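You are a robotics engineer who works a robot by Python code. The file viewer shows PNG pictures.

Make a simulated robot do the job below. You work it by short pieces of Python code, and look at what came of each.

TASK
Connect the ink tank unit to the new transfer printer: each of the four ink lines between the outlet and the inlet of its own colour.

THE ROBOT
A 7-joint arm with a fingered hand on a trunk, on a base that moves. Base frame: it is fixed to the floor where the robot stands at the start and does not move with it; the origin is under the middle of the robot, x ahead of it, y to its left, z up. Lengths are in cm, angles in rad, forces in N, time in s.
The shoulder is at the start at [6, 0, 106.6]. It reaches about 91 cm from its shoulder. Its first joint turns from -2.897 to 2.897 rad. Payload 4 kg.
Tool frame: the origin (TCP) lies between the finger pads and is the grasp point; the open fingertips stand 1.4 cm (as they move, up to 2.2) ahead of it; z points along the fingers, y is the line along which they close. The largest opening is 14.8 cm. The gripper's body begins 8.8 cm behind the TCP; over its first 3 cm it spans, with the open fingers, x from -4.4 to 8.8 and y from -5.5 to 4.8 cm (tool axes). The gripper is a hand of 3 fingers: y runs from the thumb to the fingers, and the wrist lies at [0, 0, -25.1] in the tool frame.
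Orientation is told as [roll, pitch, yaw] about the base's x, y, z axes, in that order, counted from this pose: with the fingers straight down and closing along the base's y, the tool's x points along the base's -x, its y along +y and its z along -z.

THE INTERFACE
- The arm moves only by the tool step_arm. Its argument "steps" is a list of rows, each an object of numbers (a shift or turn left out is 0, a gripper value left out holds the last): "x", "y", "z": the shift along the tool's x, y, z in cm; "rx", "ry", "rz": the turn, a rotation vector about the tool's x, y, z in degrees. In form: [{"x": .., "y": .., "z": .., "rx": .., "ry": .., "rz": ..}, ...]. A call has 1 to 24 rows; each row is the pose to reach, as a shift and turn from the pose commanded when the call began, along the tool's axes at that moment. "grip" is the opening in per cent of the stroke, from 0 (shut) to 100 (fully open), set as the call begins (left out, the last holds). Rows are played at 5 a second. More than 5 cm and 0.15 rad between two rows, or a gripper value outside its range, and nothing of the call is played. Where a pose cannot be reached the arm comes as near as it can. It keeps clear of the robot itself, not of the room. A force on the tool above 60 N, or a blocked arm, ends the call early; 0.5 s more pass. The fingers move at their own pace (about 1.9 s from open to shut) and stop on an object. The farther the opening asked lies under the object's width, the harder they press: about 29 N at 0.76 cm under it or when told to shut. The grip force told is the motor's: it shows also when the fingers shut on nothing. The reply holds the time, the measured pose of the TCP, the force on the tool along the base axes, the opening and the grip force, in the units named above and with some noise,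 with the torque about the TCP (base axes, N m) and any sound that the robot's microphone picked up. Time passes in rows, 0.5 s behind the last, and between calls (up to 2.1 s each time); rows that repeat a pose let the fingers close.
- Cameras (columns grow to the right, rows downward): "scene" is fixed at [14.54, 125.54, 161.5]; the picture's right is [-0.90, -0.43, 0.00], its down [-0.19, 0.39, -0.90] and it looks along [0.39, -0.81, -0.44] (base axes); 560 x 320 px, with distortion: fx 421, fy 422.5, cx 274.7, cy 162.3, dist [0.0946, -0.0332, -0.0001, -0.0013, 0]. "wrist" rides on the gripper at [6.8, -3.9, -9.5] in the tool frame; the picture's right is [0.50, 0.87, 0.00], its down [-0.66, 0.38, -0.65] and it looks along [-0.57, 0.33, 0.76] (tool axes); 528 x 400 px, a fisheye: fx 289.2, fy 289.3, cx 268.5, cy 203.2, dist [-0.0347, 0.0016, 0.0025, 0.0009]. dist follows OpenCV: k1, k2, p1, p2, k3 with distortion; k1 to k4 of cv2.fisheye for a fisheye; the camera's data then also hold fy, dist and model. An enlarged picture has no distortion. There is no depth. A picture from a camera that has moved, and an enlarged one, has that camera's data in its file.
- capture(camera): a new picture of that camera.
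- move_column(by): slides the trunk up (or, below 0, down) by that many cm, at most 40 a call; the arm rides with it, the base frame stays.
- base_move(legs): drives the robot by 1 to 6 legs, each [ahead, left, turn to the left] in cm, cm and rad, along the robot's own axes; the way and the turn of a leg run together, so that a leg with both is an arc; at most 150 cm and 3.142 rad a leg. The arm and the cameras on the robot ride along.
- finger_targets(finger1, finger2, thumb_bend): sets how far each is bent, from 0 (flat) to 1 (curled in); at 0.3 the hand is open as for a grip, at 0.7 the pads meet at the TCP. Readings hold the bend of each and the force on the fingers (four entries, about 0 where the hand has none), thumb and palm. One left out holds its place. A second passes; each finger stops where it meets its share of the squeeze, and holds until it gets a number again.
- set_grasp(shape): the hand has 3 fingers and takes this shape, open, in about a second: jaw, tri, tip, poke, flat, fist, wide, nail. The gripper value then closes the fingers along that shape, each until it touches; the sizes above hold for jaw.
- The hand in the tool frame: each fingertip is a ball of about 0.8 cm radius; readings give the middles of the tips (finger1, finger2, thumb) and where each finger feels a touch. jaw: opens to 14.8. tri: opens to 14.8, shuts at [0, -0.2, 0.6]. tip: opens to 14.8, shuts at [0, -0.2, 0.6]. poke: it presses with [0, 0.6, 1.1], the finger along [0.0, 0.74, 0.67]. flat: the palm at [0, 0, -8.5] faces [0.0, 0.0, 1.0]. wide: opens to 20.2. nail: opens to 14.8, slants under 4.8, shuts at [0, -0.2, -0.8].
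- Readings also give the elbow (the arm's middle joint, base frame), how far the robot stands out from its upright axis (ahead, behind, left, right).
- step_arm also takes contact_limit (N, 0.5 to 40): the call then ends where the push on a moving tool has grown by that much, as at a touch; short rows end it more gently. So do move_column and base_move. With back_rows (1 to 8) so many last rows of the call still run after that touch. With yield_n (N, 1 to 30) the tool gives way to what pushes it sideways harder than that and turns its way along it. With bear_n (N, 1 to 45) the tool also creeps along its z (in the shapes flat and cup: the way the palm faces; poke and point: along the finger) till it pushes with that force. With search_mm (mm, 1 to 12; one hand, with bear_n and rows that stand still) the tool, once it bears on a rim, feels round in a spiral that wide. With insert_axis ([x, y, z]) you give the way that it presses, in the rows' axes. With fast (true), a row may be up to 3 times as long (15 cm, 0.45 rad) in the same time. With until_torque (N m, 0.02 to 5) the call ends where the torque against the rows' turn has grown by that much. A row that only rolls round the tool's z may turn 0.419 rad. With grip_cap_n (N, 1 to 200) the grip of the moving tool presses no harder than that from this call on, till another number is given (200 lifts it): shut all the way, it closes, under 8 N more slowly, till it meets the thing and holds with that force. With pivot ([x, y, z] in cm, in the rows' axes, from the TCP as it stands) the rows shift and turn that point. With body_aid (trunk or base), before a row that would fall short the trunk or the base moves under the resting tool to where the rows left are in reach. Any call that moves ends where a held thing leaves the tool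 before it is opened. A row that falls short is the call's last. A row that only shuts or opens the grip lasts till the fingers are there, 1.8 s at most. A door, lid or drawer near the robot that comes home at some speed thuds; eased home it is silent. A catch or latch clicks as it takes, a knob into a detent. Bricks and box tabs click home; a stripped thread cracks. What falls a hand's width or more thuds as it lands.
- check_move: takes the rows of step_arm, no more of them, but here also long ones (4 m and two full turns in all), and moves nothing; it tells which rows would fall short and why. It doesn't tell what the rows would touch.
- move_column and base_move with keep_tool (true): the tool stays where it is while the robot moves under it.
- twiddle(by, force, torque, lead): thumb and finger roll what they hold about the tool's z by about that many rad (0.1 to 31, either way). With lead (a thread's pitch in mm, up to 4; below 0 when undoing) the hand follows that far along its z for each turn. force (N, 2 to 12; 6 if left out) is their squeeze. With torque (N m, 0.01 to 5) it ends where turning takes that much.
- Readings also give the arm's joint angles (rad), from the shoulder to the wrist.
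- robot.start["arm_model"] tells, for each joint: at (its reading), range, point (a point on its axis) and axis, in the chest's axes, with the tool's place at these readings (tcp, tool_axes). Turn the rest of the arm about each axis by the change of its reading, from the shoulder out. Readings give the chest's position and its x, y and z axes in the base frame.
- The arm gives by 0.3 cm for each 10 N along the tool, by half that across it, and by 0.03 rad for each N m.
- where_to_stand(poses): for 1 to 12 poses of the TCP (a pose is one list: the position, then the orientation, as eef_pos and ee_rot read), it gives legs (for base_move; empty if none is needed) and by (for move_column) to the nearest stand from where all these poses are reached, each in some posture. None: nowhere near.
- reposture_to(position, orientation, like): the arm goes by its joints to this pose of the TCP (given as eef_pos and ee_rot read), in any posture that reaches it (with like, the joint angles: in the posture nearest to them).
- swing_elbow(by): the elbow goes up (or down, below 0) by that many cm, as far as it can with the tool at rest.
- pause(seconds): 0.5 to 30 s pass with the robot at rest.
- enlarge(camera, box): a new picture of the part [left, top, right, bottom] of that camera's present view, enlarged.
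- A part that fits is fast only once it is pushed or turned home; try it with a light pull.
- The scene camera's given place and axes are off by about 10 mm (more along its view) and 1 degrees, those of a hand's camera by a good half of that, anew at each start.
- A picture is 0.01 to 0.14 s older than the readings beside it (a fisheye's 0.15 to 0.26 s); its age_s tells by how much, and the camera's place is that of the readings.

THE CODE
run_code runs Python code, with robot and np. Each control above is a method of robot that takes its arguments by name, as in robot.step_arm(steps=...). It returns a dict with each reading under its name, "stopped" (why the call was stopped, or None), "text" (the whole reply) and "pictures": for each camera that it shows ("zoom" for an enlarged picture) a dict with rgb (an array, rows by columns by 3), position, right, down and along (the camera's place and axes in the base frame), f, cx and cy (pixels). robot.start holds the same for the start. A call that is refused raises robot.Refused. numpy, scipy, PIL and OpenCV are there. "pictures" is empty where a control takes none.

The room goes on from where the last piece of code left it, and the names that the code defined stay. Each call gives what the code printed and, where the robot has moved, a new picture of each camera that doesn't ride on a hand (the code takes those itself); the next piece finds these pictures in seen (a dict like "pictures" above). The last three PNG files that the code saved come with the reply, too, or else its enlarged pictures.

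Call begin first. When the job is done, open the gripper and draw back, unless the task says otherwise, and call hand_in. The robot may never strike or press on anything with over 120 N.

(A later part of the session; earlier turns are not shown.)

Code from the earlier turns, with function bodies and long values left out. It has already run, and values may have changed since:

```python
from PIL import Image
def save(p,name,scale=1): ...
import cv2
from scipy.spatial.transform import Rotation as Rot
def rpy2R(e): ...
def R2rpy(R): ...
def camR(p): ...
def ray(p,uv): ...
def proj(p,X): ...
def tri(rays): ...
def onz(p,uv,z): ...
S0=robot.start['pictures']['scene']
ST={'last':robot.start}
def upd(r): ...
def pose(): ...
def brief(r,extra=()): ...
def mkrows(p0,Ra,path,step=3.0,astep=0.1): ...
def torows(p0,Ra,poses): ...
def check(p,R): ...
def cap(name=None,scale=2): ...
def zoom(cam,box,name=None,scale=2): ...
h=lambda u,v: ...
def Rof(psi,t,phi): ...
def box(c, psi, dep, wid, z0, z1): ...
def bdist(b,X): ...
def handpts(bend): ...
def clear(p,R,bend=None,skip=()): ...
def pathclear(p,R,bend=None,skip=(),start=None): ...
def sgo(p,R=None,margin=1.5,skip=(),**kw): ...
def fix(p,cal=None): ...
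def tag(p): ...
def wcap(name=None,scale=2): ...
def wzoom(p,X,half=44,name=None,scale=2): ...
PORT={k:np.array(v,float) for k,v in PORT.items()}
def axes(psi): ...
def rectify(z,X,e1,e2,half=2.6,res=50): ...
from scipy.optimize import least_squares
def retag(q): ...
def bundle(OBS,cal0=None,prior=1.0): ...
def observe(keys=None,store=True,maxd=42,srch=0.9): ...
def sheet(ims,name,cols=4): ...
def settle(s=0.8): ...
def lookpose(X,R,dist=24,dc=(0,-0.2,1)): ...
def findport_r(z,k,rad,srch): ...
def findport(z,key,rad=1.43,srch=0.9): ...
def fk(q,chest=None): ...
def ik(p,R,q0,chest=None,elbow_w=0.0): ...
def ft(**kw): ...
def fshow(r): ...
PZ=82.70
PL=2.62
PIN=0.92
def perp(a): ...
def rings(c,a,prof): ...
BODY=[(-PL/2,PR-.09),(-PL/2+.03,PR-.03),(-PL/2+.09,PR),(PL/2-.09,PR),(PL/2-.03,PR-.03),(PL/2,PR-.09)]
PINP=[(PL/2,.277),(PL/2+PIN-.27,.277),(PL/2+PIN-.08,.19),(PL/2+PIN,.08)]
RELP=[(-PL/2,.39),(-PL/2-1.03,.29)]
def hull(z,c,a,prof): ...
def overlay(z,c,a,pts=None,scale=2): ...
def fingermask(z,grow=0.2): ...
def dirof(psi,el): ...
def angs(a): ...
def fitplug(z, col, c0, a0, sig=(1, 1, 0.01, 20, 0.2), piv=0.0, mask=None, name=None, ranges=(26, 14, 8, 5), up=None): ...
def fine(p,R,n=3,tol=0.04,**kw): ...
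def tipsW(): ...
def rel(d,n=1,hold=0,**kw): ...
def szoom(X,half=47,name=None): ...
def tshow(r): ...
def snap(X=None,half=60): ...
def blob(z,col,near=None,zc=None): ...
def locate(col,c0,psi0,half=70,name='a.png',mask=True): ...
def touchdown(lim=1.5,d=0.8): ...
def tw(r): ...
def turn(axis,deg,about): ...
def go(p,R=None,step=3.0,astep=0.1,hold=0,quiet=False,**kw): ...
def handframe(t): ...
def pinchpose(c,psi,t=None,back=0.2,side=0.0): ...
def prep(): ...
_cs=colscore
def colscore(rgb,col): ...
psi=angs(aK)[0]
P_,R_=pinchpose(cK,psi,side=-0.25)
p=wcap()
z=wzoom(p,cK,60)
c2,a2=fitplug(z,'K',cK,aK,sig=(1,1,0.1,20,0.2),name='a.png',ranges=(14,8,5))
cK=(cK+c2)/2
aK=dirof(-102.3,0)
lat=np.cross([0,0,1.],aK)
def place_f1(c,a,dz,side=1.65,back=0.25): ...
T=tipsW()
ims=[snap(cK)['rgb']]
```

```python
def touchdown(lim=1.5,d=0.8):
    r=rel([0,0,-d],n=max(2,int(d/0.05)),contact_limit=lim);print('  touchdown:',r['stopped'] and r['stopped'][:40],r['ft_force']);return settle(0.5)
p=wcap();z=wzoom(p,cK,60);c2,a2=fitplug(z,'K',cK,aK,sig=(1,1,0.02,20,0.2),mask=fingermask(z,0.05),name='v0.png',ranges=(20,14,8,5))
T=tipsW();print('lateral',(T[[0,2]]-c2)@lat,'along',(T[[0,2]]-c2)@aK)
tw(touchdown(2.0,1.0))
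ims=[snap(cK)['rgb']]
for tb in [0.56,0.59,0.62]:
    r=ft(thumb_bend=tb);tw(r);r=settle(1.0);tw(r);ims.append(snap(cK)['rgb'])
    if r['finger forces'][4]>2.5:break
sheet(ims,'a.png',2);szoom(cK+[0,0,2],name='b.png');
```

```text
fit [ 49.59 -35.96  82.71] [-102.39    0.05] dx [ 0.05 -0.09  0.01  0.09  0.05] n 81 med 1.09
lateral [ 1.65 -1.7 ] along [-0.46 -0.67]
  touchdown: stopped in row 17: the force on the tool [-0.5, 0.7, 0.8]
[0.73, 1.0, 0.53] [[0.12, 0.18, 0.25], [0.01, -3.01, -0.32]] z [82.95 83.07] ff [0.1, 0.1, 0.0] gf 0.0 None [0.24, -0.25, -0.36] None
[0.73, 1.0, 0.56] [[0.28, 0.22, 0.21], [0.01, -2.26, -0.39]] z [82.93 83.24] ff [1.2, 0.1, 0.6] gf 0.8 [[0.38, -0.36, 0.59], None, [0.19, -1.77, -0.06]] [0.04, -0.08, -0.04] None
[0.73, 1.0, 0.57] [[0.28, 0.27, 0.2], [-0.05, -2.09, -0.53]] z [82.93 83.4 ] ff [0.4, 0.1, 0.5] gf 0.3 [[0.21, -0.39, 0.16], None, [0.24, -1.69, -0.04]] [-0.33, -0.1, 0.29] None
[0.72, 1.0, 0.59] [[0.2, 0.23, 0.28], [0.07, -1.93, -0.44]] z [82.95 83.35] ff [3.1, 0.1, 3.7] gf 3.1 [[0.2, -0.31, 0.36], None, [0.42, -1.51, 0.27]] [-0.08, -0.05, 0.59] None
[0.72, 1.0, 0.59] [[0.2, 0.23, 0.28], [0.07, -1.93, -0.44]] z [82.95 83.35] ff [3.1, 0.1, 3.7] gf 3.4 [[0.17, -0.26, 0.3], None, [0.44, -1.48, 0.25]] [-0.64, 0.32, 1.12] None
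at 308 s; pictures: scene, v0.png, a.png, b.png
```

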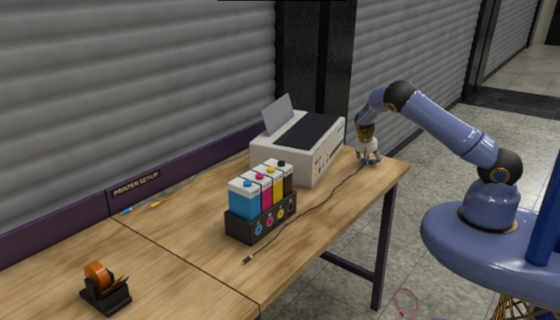

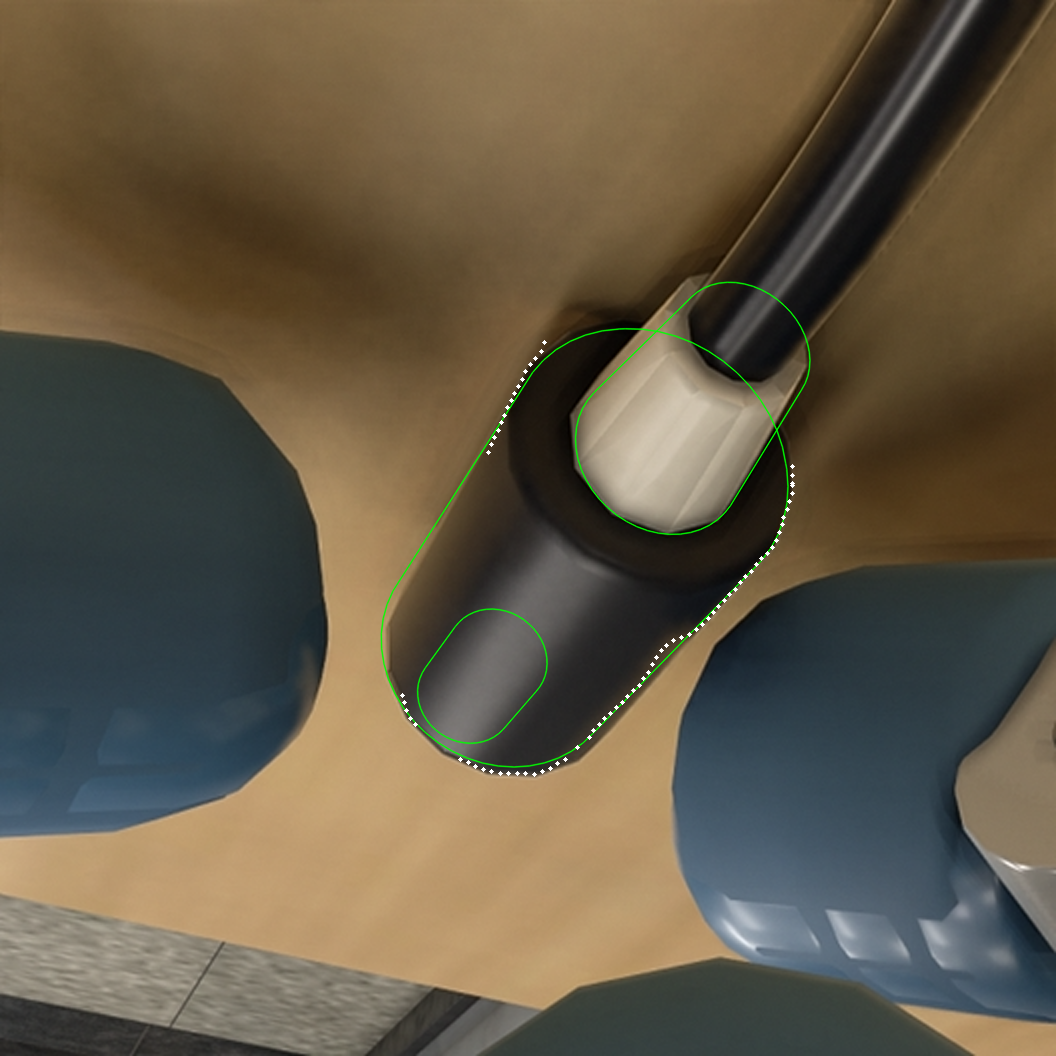

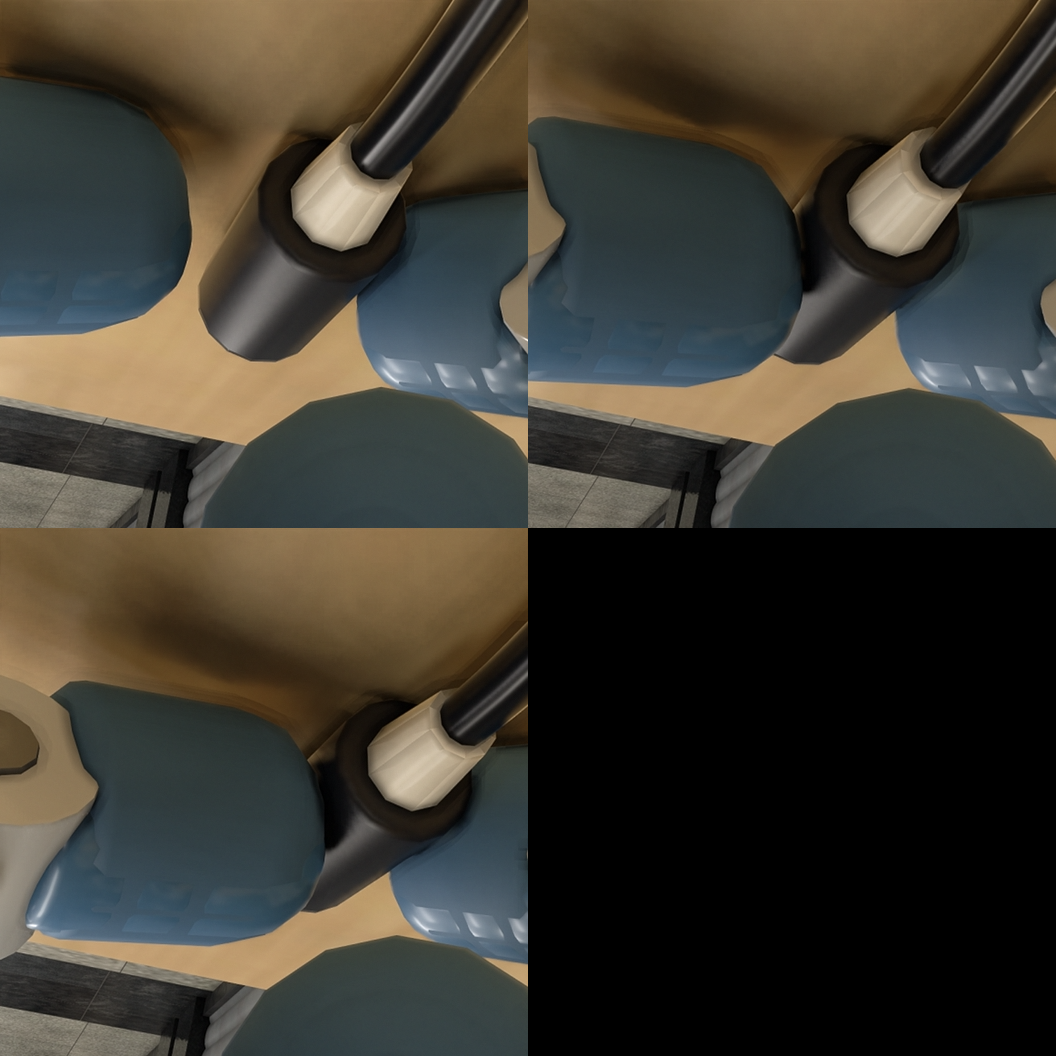

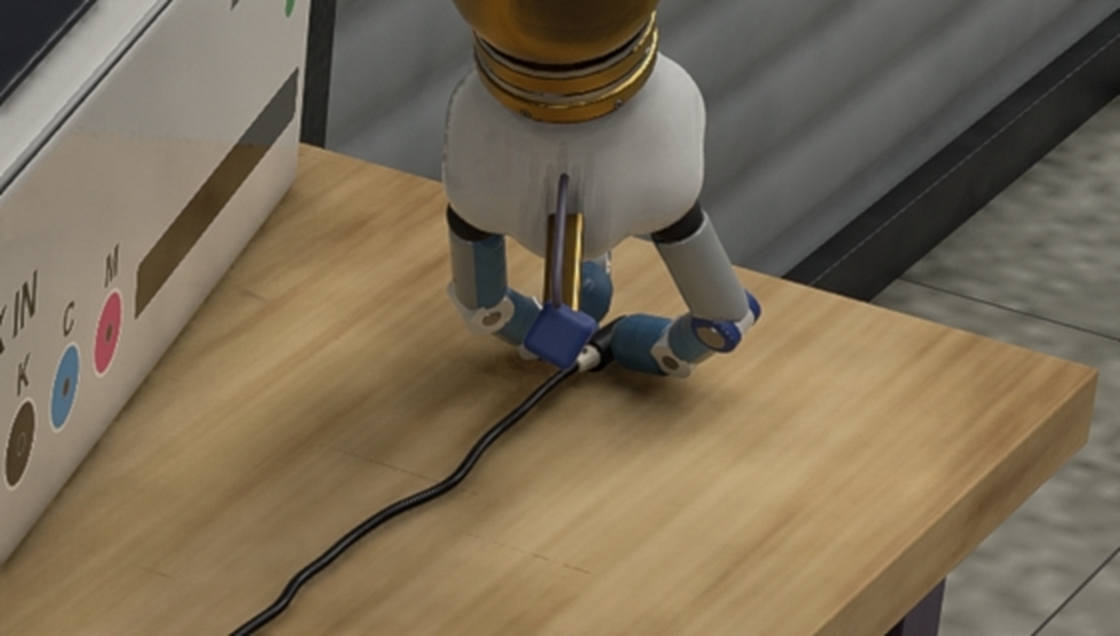

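```python
ims=[]
r=rel([0,0,0.8],n=4,hold=2);tw(r);ims.append(snap(pose()[0]+pose()[1]@np.array([0,-1,0.3]))['rgb'])
r=rel([0,0,2.0],n=4,hold=2);tw(r);tw(settle(2.0));ims.append(snap(pose()[0]+pose()[1]@np.array([0,-1,0.3]))['rgb'])
sheet(ims,'a.png',2);szoom(cK+[0,0,4],name='b.png');
```

```text
[0.72, 1.0, 0.59] [[0.2, 0.23, 0.28], [0.07, -1.93, -0.44]] z [83.56 83.96] ff [3.0, 0.0, 3.1] gf 3.4 [[0.19, -0.26, 0.3], None, [0.47, -1.57, 0.3]] [-0.2, -0.01, 0.1] None
[0.72, 1.0, 0.59] [[0.2, 0.23, 0.28], [0.07, -1.93, -0.44]] z [85.69 86.09] ff [3.0, 0.0, 3.1] gf 2.6 [[0.14, -0.24, 0.39], None, [0.4, -1.48, 0.32]] [0.17, 0.35, -0.16] None
[0.72, 1.0, 0.59] [[0.2, 0.23, 0.28], [0.07, -1.93, -0.44]] z [85.68 86.08] ff [2.9, 0.0, 3.1] gf 3.4 [[0.26, -0.27, 0.3], None, [0.43, -1.45, 0.28]] [0.04, -0.17, -0.04] None
at 313 s; pictures: scene, a.png, b.png
```

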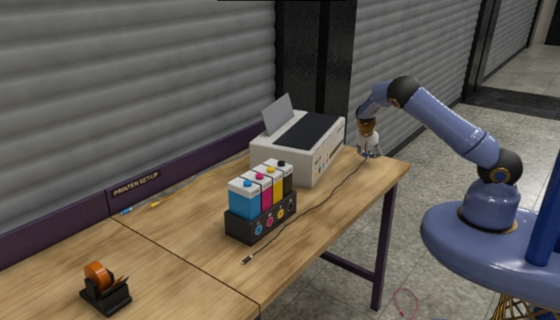

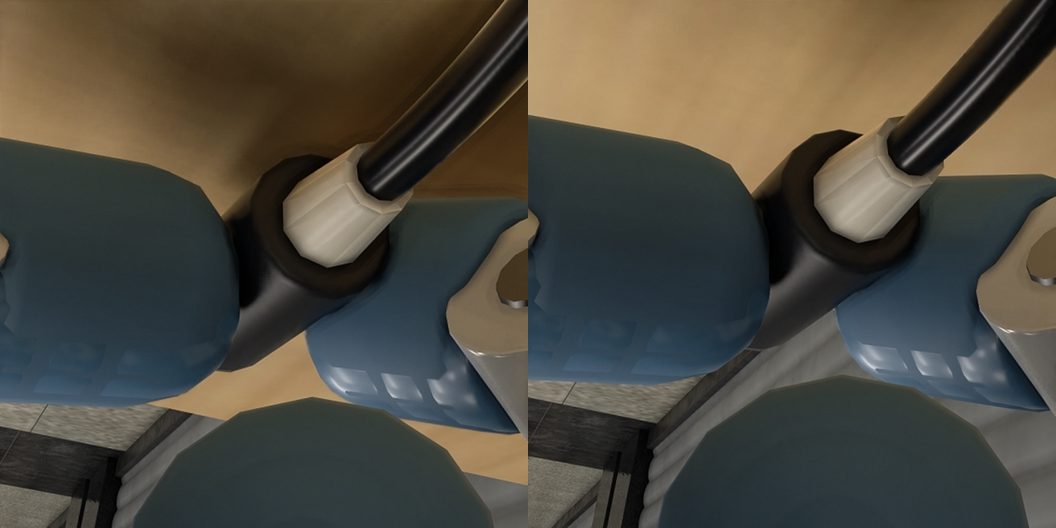

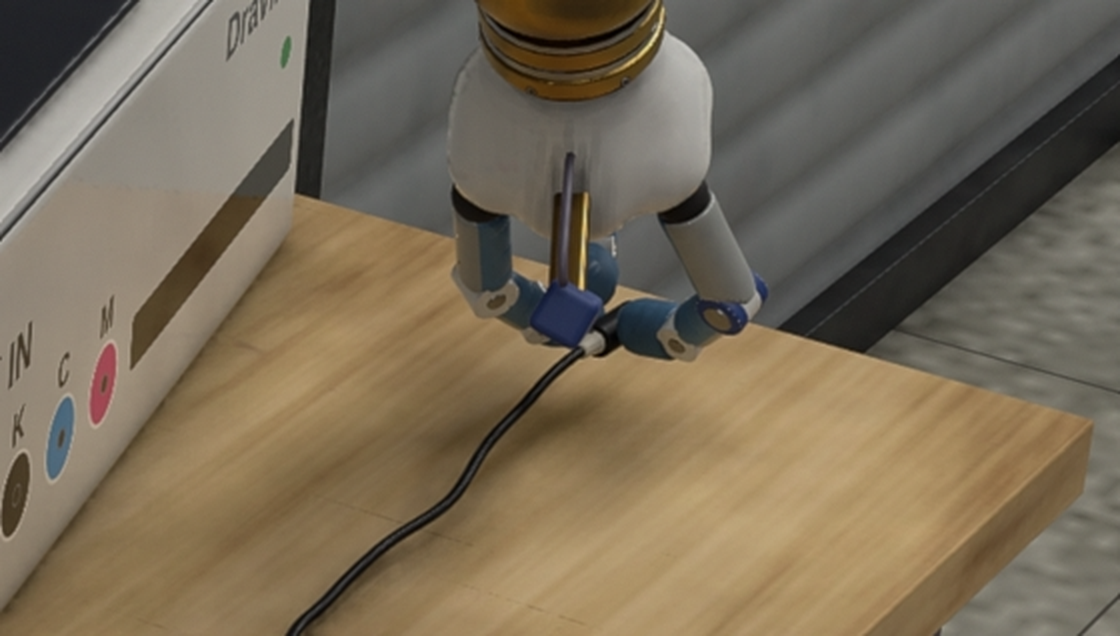

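```python
SC={'dp':np.zeros(3),'dr':np.zeros(3)}
def sfix(p,sc=None):
    sc=sc or SC;q=dict(p)
    if 'raw' not in q:q['raw']=(np.array(p['position'],float),camR(p))
    q['position']=q['raw'][0]+sc['dp'];q['right'],q['down'],q['along']=(Rot.from_rotvec(sc['dr']).as_matrix()@q['raw'][1]).T;return q
def scap(): return sfix(robot.capture(camera='scene')['pictures']['scene'])
def szoom(X,half=47,name=None,scale=2):
    u=proj(sfix(S0),[X])[0];hv=half*320/560
    u=np.clip(u,[half,hv],[560-half,320-hv])
    return sfix(zoom('scene',[u[0]-half,u[1]-hv,u[0]+half,u[1]+hv],name,scale))
za=sfix(zoom('scene',[280,130,374,184]));zb=sfix(zoom('scene',[220,200,340,275]))
SO=[(za,(427,530),PORT['pY']),(za,(473,471),PORT['pK']),(za,(518,415),PORT['pC']),(za,(561,360),PORT['pM']),(zb,(377,253),PORT['tC']),(zb,(474,183),PORT['tM']),(zb,(565,117),PORT['tY']),(zb,(651,55),PORT['tK']),
(zb,(540,560),np.array([55.53,40.5,82.7])),(za,(1075,376),np.array([49.55,-35.85,82.7]))]
def sres(v):
    sc={'dp':v[:3],'dr':v[3:]};return np.r_[np.concatenate([proj(sfix(z,sc),[X])[0]-(np.array(uv)/2-.25) for z,uv,X in SO]),v[:3]/1.0,v[3:]/0.02]
s=least_squares(sres,np.zeros(6));SC.update(dp=s.x[:3],dr=s.x[3:]);print(SC,sres(s.x))
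P,R=pose();cT=np.array([0.2,-0.9,0.35]);aT=R.T@dirof(-108,2)
def plugW():
    P,R=pose();return P+R@cT,R@aT
def posefor(c,psi,R=None):
    # tool pose that puts the held plug's middle at c with level heading psi (least turn about the vertical, then least tilt)
    if R is None:R=pose()[1]
    a=R@aT;R1=Rot.from_euler('z',np.radians(psi-angs(a)[0])).as_matrix()@R
    a=R1@aT;b=dirof(psi,0);ax=np.cross(a,b);R2=Rot.from_rotvec(ax/max(np.linalg.norm(ax),1e-9)*np.arcsin(np.linalg.norm(ax))).as_matrix()@R1
    return np.array(c)-R2@cT,R2
ims=[]
for c_,ps in [([52,-30,87.5],-75),([55,-22,88],-40),([56.5,-14,87.5],-5)]:
    r=sgo(*posefor(c_,ps),step=1.5,astep=0.06);tw(r)
    ims.append(szoom([55,-5,84],110)['rgb'])
sheet(ims,'a.png',2);print(r['joint angles'])
z=snap(plugW()[0]);Image.fromarray(overlay(z,*plugW())).save('v0.png');zs=szoom(plugW()[0]);Image.fromarray(overlay(zs,*plugW())).save('b.png')
```

```text
{'dp': array([-0.2 , -0.76,  0.45]), 'dr': array([0.01, 0.  , 0.02])} [-0.21 -0.13  0.41 -0.1  -0.11  0.3   0.68  0.17 -0.7  -0.24 -0.61  0.1  -0.42  0.39  0.7  -0.42  0.85 -0.06 -0.63 -0.07 -0.2  -0.76  0.45  0.43
  0.18  0.84]
t 315.5 pos [52.78, -29.7, 88.03] rot [0.16, -0.453, -1.319] F [0.2, -0.4, 0.2] open 0.9 gf 2.8 stop None
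[0.72, 1.0, 0.59] [[0.2, 0.23, 0.28], [0.07, -1.93, -0.44]] z [87.73 88.11] ff [3.0, 0.0, 2.9] gf 2.8 [[0.23, -0.3, 0.32], None, [0.31, -1.5, 0.33]] None None
t 318.3 pos [55.46, -21.31, 88.67] rot [0.166, -0.447, -0.712] F [0.1, 0.6, -0.9] open 0.9 gf 3.0 stop None
[0.72, 1.0, 0.59] [[0.2, 0.23, 0.28], [0.07, -1.93, -0.44]] z [88.37 88.74] ff [2.9, 0.1, 3.1] gf 3.0 [[0.23, -0.29, 0.33], None, [0.27, -1.48, 0.22]] None None
t 321.1 pos [56.61, -13.19, 87.93] rot [0.161, -0.452, -0.099] F [0.8, -0.4, -1.5] open 0.9 gf 2.6 stop None
[0.72, 1.0, 0.59] [[0.2, 0.23, 0.28], [0.07, -1.93, -0.44]] z [87.63 88.01] ff [3.0, 0.0, 2.9] gf 2.6 [[0.18, -0.33, 0.27], None, [0.31, -1.42, 0.3]] None None
[0.836, 0.595, 0.555, 1.963, -0.033, 0.272, -1.899]
at 321 s; pictures: scene, a.png, v0.png, b.png
```

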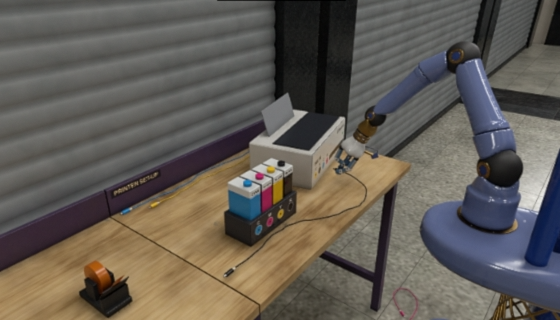

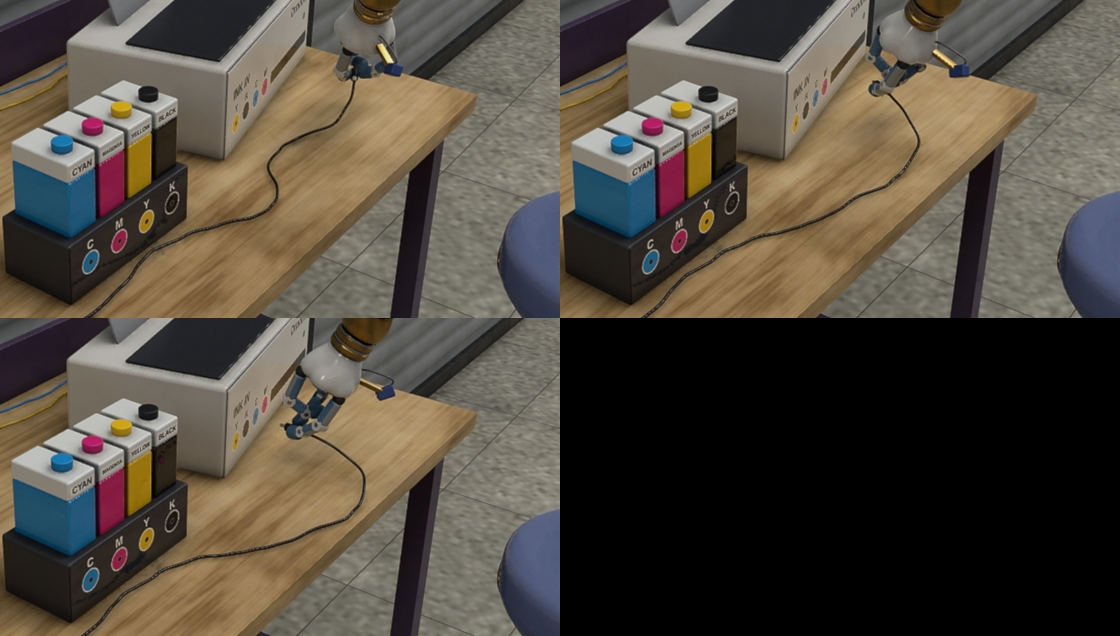

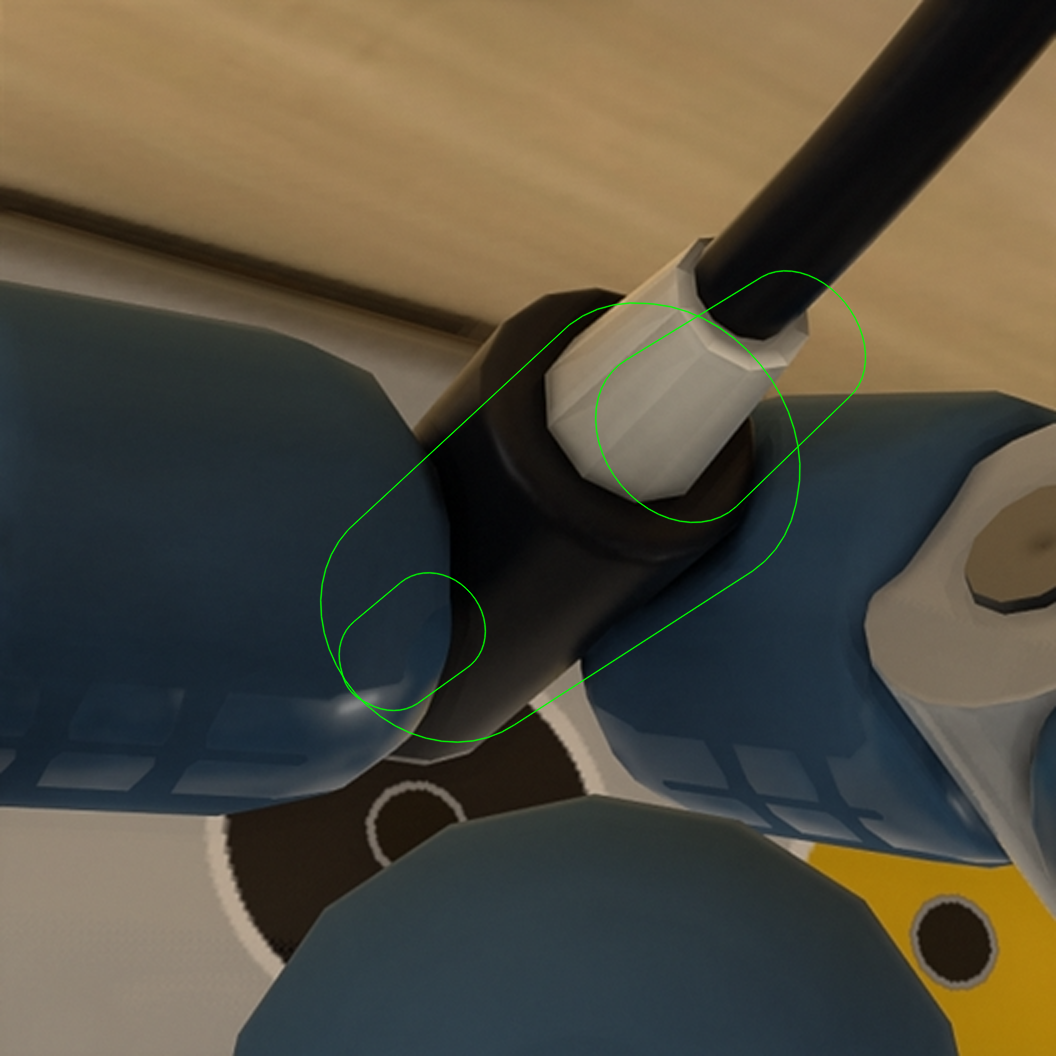

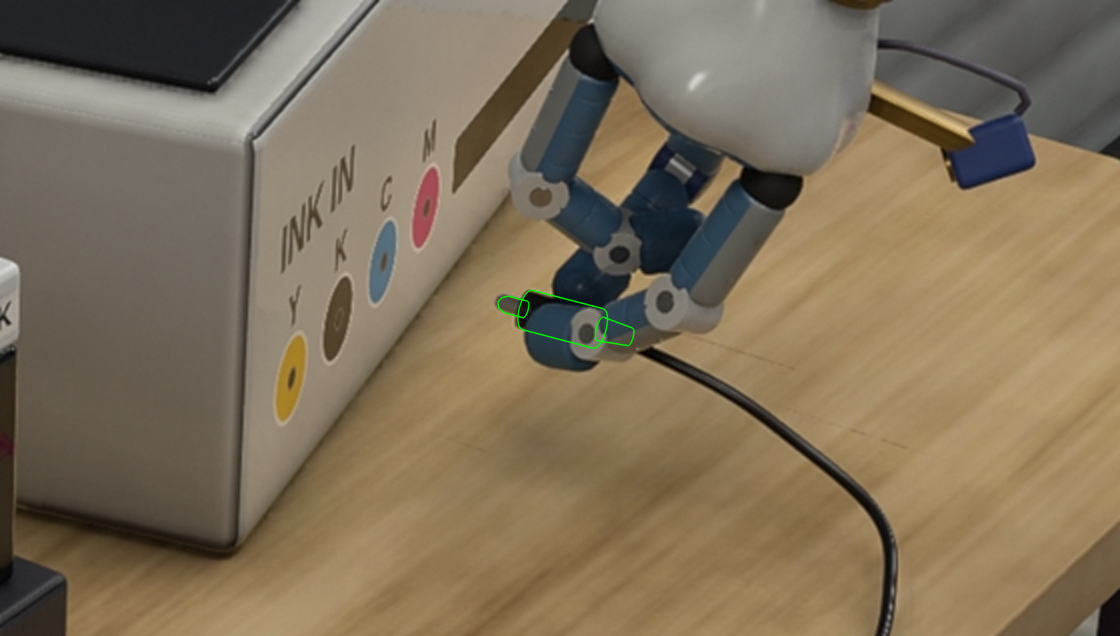

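```python
PROF={'B':BODY,'P':PINP,'R':RELP};SAX={'tip':PL/2+PIN,'front':PL/2,'rear':-PL/2,'end':-PL/2-1.03}
def sdist(H,uv):
    return np.array([-cv2.pointPolygonTest(H.astype(np.float32),(float(u[0]),float(u[1])),True) for u in uv])
def fitman(obs,c0,a0,sig=(0.5,0.4,0.4,12,12),scale=2):
    u,v=perp(a0);sig=np.array(sig,float)
    def par(x):
        a=a0+u*np.tan(np.radians(x[3]))+v*np.tan(np.radians(x[4]));return c0+a0*x[0]+u*x[1]+v*x[2],a/np.linalg.norm(a)
    def er(x):
        c,a=par(x);e=[]
        for z,kind,L,w in obs:
            L=(np.atleast_2d(np.array(L,float))+.5)/scale-.5
            if kind in PROF: e.append(sdist(hull(z,c,a,PROF[kind])[0],L)/w)
            else: e.append((proj(z,[c+a*SAX[kind]])[0]-L[0])/w)
        return np.concatenate(e)
    s=least_squares(lambda x:np.r_[er(x),x/sig],np.zeros(5),x_scale=sig,diff_step=None,jac=lambda x:np.array([(np.r_[er(x+d),(x+d)/sig]-np.r_[er(x-d),(x-d)/sig])/(2*d.sum()) for d in np.diag([.01,.01,.01,.2,.2])]).T,loss='soft_l1')
    c,a=par(s.x);print('fit',c,angs(a),'dx',s.x,'rms',np.sqrt(np.mean(er(s.x)**2)).round(2),'sd',np.sqrt(np.diag(np.linalg.inv(s.jac.T@s.jac))));return c,a
def setheld(c,a):
    global cT,aT
    P,R=pose();cT=R.T@(c-P);aT=R.T@a;print('in hand',cT,aT)
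c,a=fitman([(z,'B',[(545,297),(600,288),(500,330),(752,440),(752,480),(460,390),(425,435),(560,680),(500,727),(430,763),(470,752)],2),
(z,'R',[(548,380),(550,425),(582,476),(645,500),(685,493),(740,425),(600,325),(680,260),(710,238),(808,325),(795,360)],2),(zs,'tip',(496,303),1.5),(zs,'B',[(528,291),(517,322)],1.5)],*plugW())
setheld(c,a)
Image.fromarray(overlay(z,c,a)).save('v0.png')
def crop2(im,cx,cy,w,hh,f=2): 
    cx=int(np.clip(cx,w,im.shape[1]-w));cy=int(np.clip(cy,hh,im.shape[0]-hh));return im[cy-hh:cy+hh,cx-w:cx+w]
def sview(zs,c,a,name='b.png'):
    im=overlay(zs,c,a,scale=4);u=proj(zs,[c+a])[0]*4
    raw=cv2.resize(np.asarray(zs['rgb']).astype(np.uint8),None,fx=4,fy=4,interpolation=cv2.INTER_CUBIC)
    Image.fromarray(np.vstack([crop2(raw,u[0],u[1],400,170),crop2(im,u[0],u[1],400,170)])).save(name)
sview(zs,c,a)
d=findport(z,'pY');print(d['X']-PORT['pY'],d['good'])
print('K hole seen at',(417/2-.25,828/2-.25),'predicted',proj(z,[PORT['pK']]),'Y seen',(955/2-.25,942/2-.25),proj(z,[PORT['pY']]))
```

```text
fit [ 56.66 -14.17  87.42] [-3.15  3.98] dx [ 0.11  0.14  0.02 -1.77  3.99] rms 0.87 sd [0.05 0.02 0.03 0.7  0.74]
in hand [ 0.09 -1.04  0.36] [-0.93 -0.02  0.38]
[ 0.   -0.16  0.89] 0.19444444444444445
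K hole seen at (208.25, 413.75) predicted [[220.93 412.88]] Y seen (477.25, 470.75) [[486.94 468.18]]
at 321 s; pictures: v0.png, b.png
```

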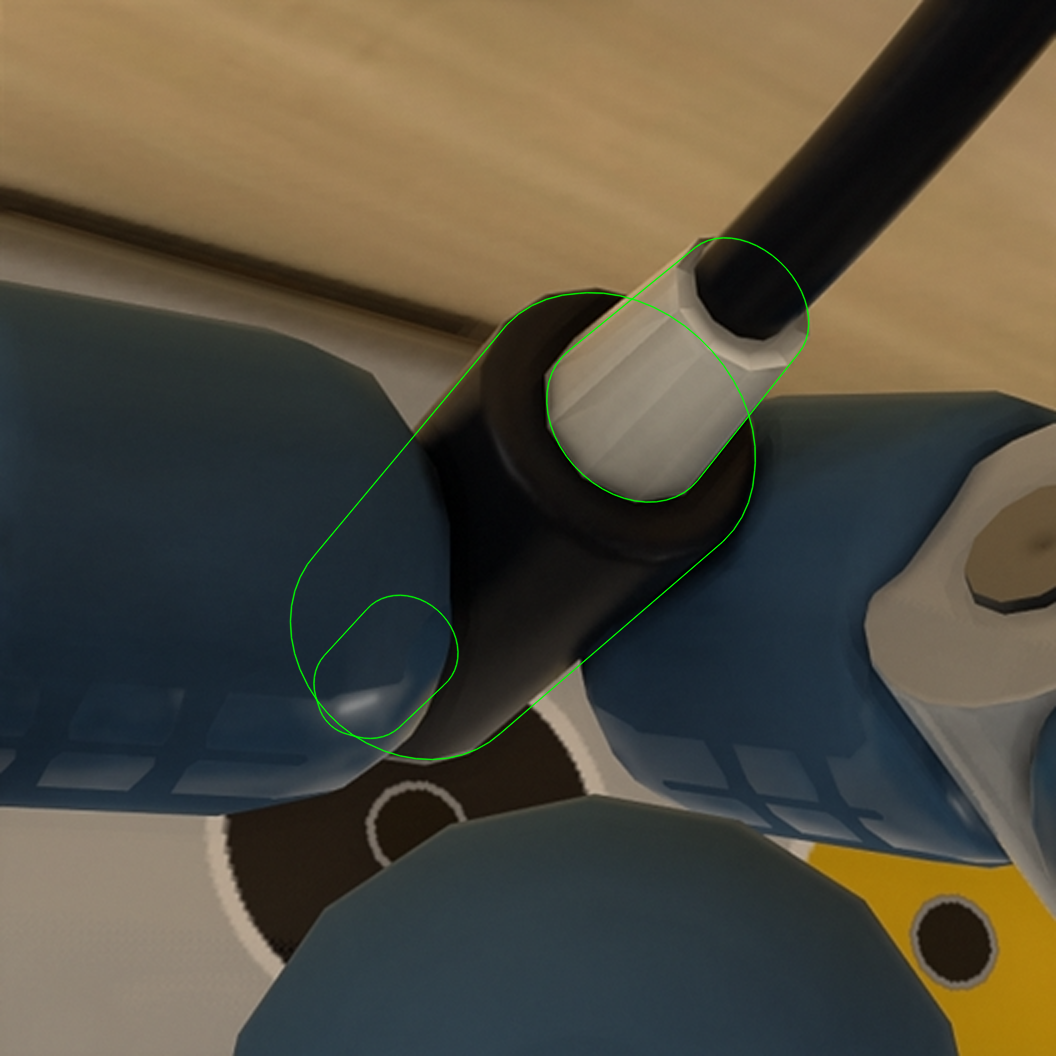

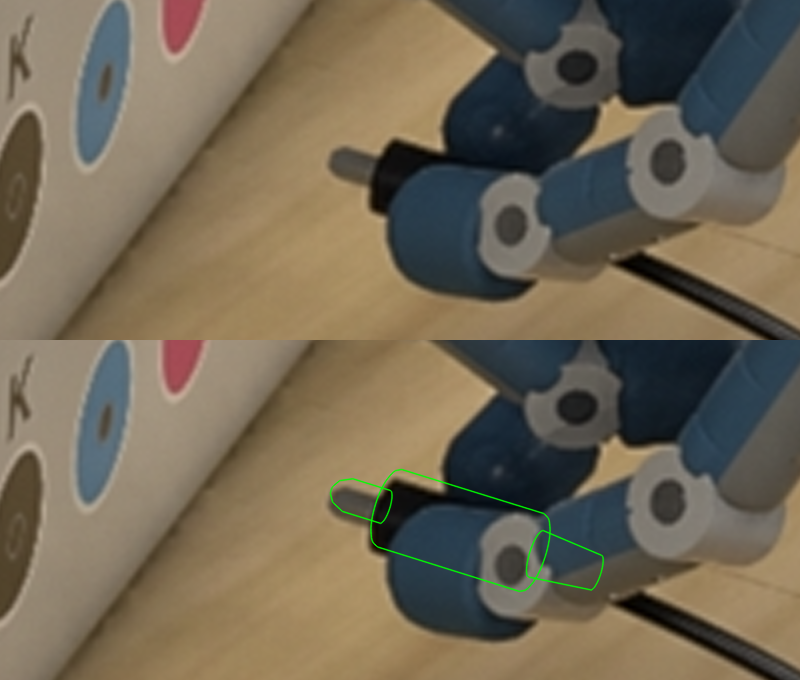

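```python
def ahead():
    H=handpts(ST['last']['bend']);d=(H[:,:3]-cT)@aT+H[:,3];return round(float(d.max()),2),int(d.argmax())
print(ahead())
im=cv2.resize(np.asarray(zs['rgb']).astype(np.uint8),None,fx=2,fy=2,interpolation=cv2.INTER_CUBIC);P,R=pose()
for q in handpts(ST['last']['bend']):
    X=P+R@q[:3];u=proj(zs,[X])[0]*2;cv2.circle(im,(int(u[0]),int(u[1])),int(2*zs['f']*q[3]/((X-zs['position'])@zs['along'])),(0,255,0),1)
Image.fromarray(im).save('v1.png')
r=sgo(*posefor([57,-14,83.6],-3),margin=-1,step=1.0);tw(touchdown(1.5,1.2))
ft(thumb_bend=0.53);tw(settle(0.5));ft(thumb_bend=0.47);tw(settle(0.5))
r=rel([0,-0.15,0],hold=1);r=rel([0,0,2.5],n=5,hold=2)
cK,aK=plugW();cK[2]=PZ;aK=dirof(angs(aK)[0],0)
p=wcap();z=wzoom(p,cK,70);cK,aK=fitplug(z,'K',cK,aK,sig=(1,1,0.02,20,0.2),name='v0.png',ranges=(40,25,14,8,5))
```

```text
(1.92, 14)
t 322.4 pos [56.89, -13.12, 83.96] rot [0.157, -0.379, -0.095] F [0.9, 0.1, -0.1] open 0.9 gf 3.0 stop None
  touchdown: stopped in row 17: the force on the tool [-1.2, 0.7, -0.6]
[0.72, 1.0, 0.59] [[0.2, 0.23, 0.28], [0.07, -1.93, -0.44]] z [83.  83.4] ff [3.2, 0.1, 3.2] gf 2.9 [[0.25, -0.29, 0.32], None, [0.25, -1.47, 0.31]] [0.24, 0.25, 0.49] None
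[0.73, 1.0, 0.53] [[0.24, 0.1, 0.19], [-0.09, -2.85, -0.41]] z [83.04 83.29] ff [0.0, 0.1, 0.1] gf 0.1 None [-0.03, -0.09, 0.07] None
[0.73, 1.0, 0.46] [[0.24, 0.1, 0.19], [0.02, -3.82, -0.32]] z [83.06 83.05] ff [0.0, 0.0, 0.3] gf 0.4 None [0.27, 0.5, 1.18] None
fit [ 56.77 -14.73  82.7 ] [-5.81  0.  ] dx [-0.13  0.54 -0.    2.75  0.  ] n 56 med 0.35
at 332 s; pictures: scene, v1.png, v0.png
```

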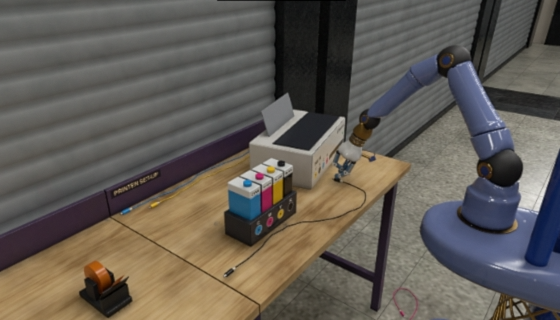

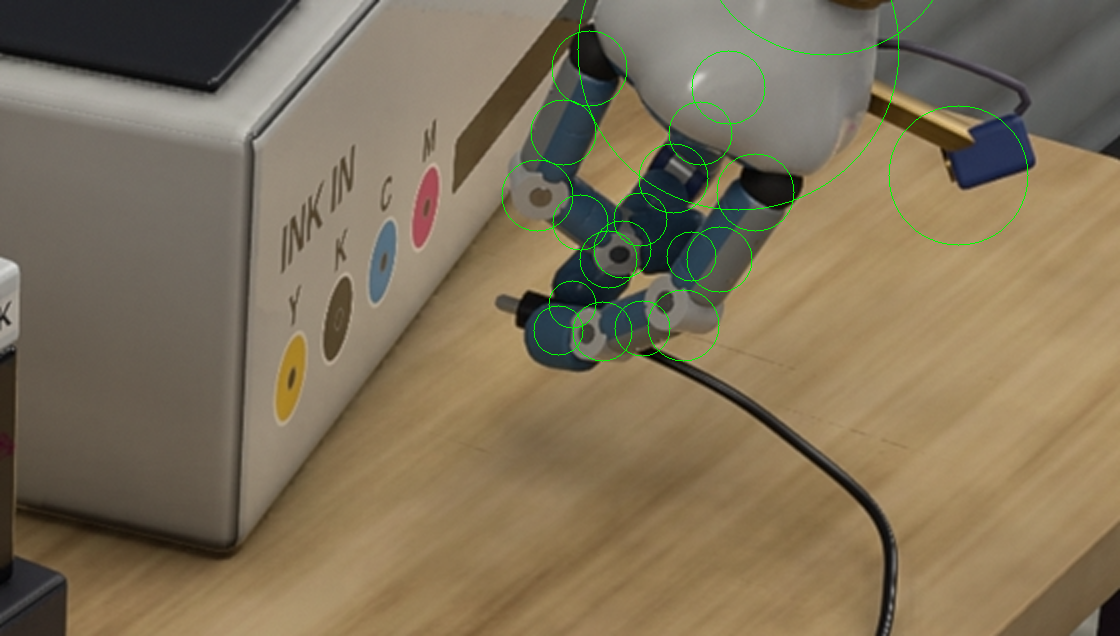

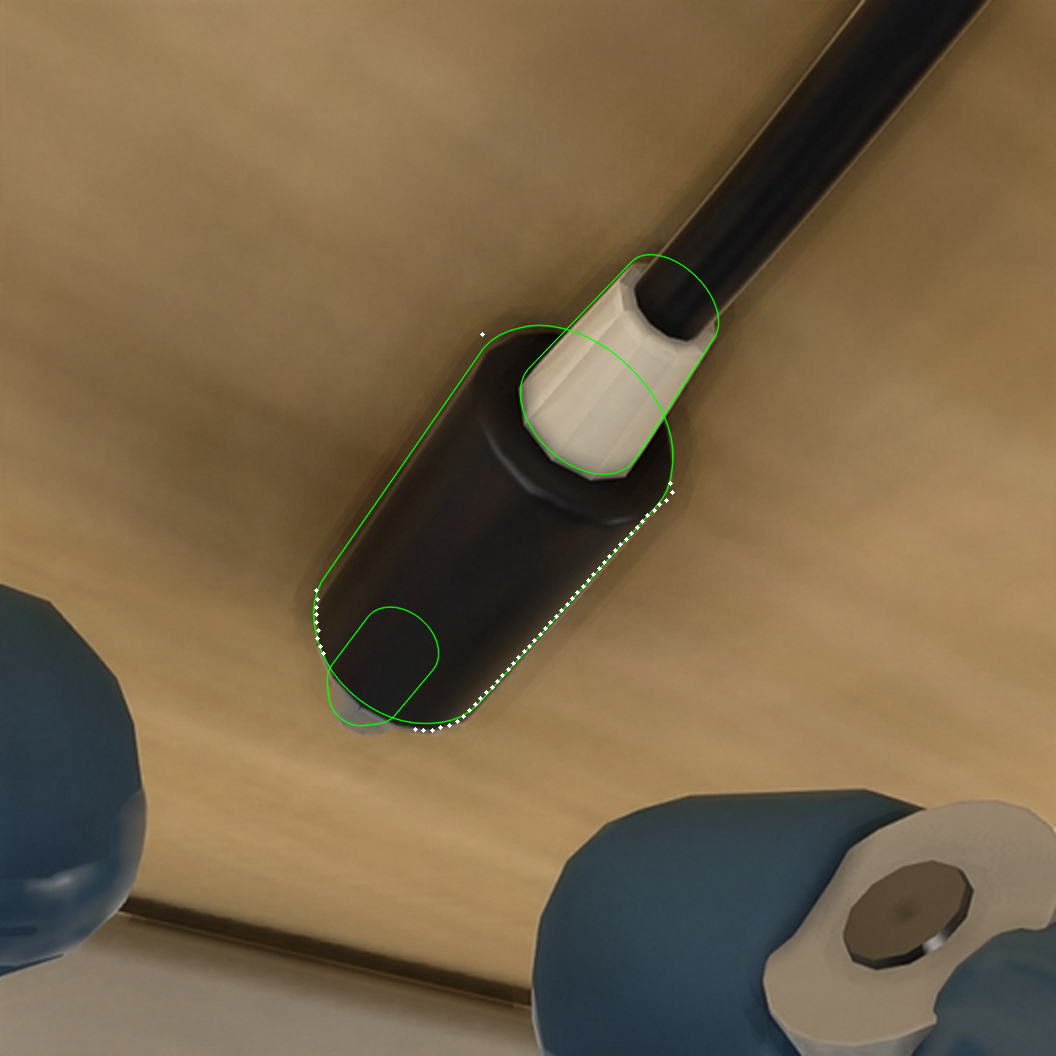

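```python
TF1=np.array([0.22,0.15,0.2]);TTH=np.array([0,-2.35,-0.1]);PINCH=(TF1+TTH)/2;TILT=37
def lata(c,a):
    lat=np.cross([0,0,1.],a);T=tipsW();print('   lateral',(T[[0,2]]-c)@lat,'along',(T[[0,2]]-c)@a,'up',T[[0,2],2]-c[2])
def pick(col,c,a,refit=True,cap=4.0,back=0.3,tilt=None):
    psi=angs(a)[0];P_,R_=pinchpose(c,psi,tilt,back=back,side=0.35)
    sgo(P_+[0,0,3.5],R_,margin=0.3,quiet=True);ft(thumb_bend=0.50);fine(P_+[0,0,1.9],R_)
    if refit:
        p=wcap();z=wzoom(p,c,60);c2,a2=fitplug(z,col,c,a,sig=(0.15,1,0.03,5,0.2),name='v0.png',ranges=(20,14,8,5));c=c2.copy();c[2]=c2[2]
    place_f1(c,a,1.0,side=1.62,back=back);place_f1(c,a,0.45,side=1.58,back=back);lata(c,a)
    ft(thumb_bend=0.535);tw(settle(0.5));lata(c,a)
    upd(robot.step_arm(steps=[{}],grip_cap_n=cap))
    tw(touchdown(2.0,0.6));lata(c,a)
    ims=[snap(c)['rgb']]
    for tb in [0.57,0.60,0.62]:
        r=ft(thumb_bend=tb);r=settle(0.7);tw(r);ims.append(snap(c)['rgb'])
        if r['finger forces'][4]>0.65*cap:break
    lata(c,a);sheet(ims,'a.png',2);setheld(c,a)
go(pose()[0]+[-6,0,9],quiet=True);fshow(prep())
pick('K',cK,aK)
szoom(cK+[0,0,2],name='b.png');
```

```text
[0.59, 0.77, 0.47] [[2.41, 1.35, 0.85], [-0.13, 0.14, -0.77], [0.01, -4.97, 0.61]] [0.0, 0.0, 0.0, 0.0, 0.0, 0.0] open 5.38 gf 0.0
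fit [ 56.82 -14.62  82.68] [-5.85  0.01] dx [ 0.04 -0.12 -0.02  0.04  0.01] n 75 med 0.95
   lateral [ 1.27 -3.16] along [-0.23  0.05] up [0.69 0.31]
[0.73, 1.0, 0.42] [[0.3, 0.08, 0.18], [-0.01, -4.36, -0.02]] z [83.31 83.02] ff [0.0, 0.1, 14.8] gf 7.6 [None, None, [0.53, -4.26, 0.97]] [3.73, -3.92, 14.73] None
   lateral [ 1.49 -2.95] along [-0.31 -0.17] up [0.63 0.34]
  touchdown: stopped in row 3: the force on the tool  [1.0, -1.0, 3.7]
[0.73, 1.0, 0.42] [[0.3, 0.08, 0.18], [-0.01, -4.38, 0.03]] z [83.28 82.88] ff [0.0, 0.1, 4.1] gf 1.8 [None, None, [0.47, -4.19, 0.89]] [0.82, -1.2, 3.78] None
   lateral [ 1.55 -2.91] along [-0.24 -0.1 ] up [0.6 0.2]
[0.73, 1.0, 0.42] [[0.3, 0.08, 0.18], [-0.01, -4.38, 0.03]] z [83.27 82.87] ff [0.0, 0.1, 3.7] gf 2.3 [None, None, [0.47, -4.33, 0.9]] [0.97, -0.81, 3.85] None
   lateral [ 1.6  -2.85] along [-0.23 -0.07] up [0.59 0.18]
in hand [ 0.31 -1.59  0.58] [-0.8  0.   0.6]
at 357 s; pictures: scene, v0.png, a.png, b.png
```

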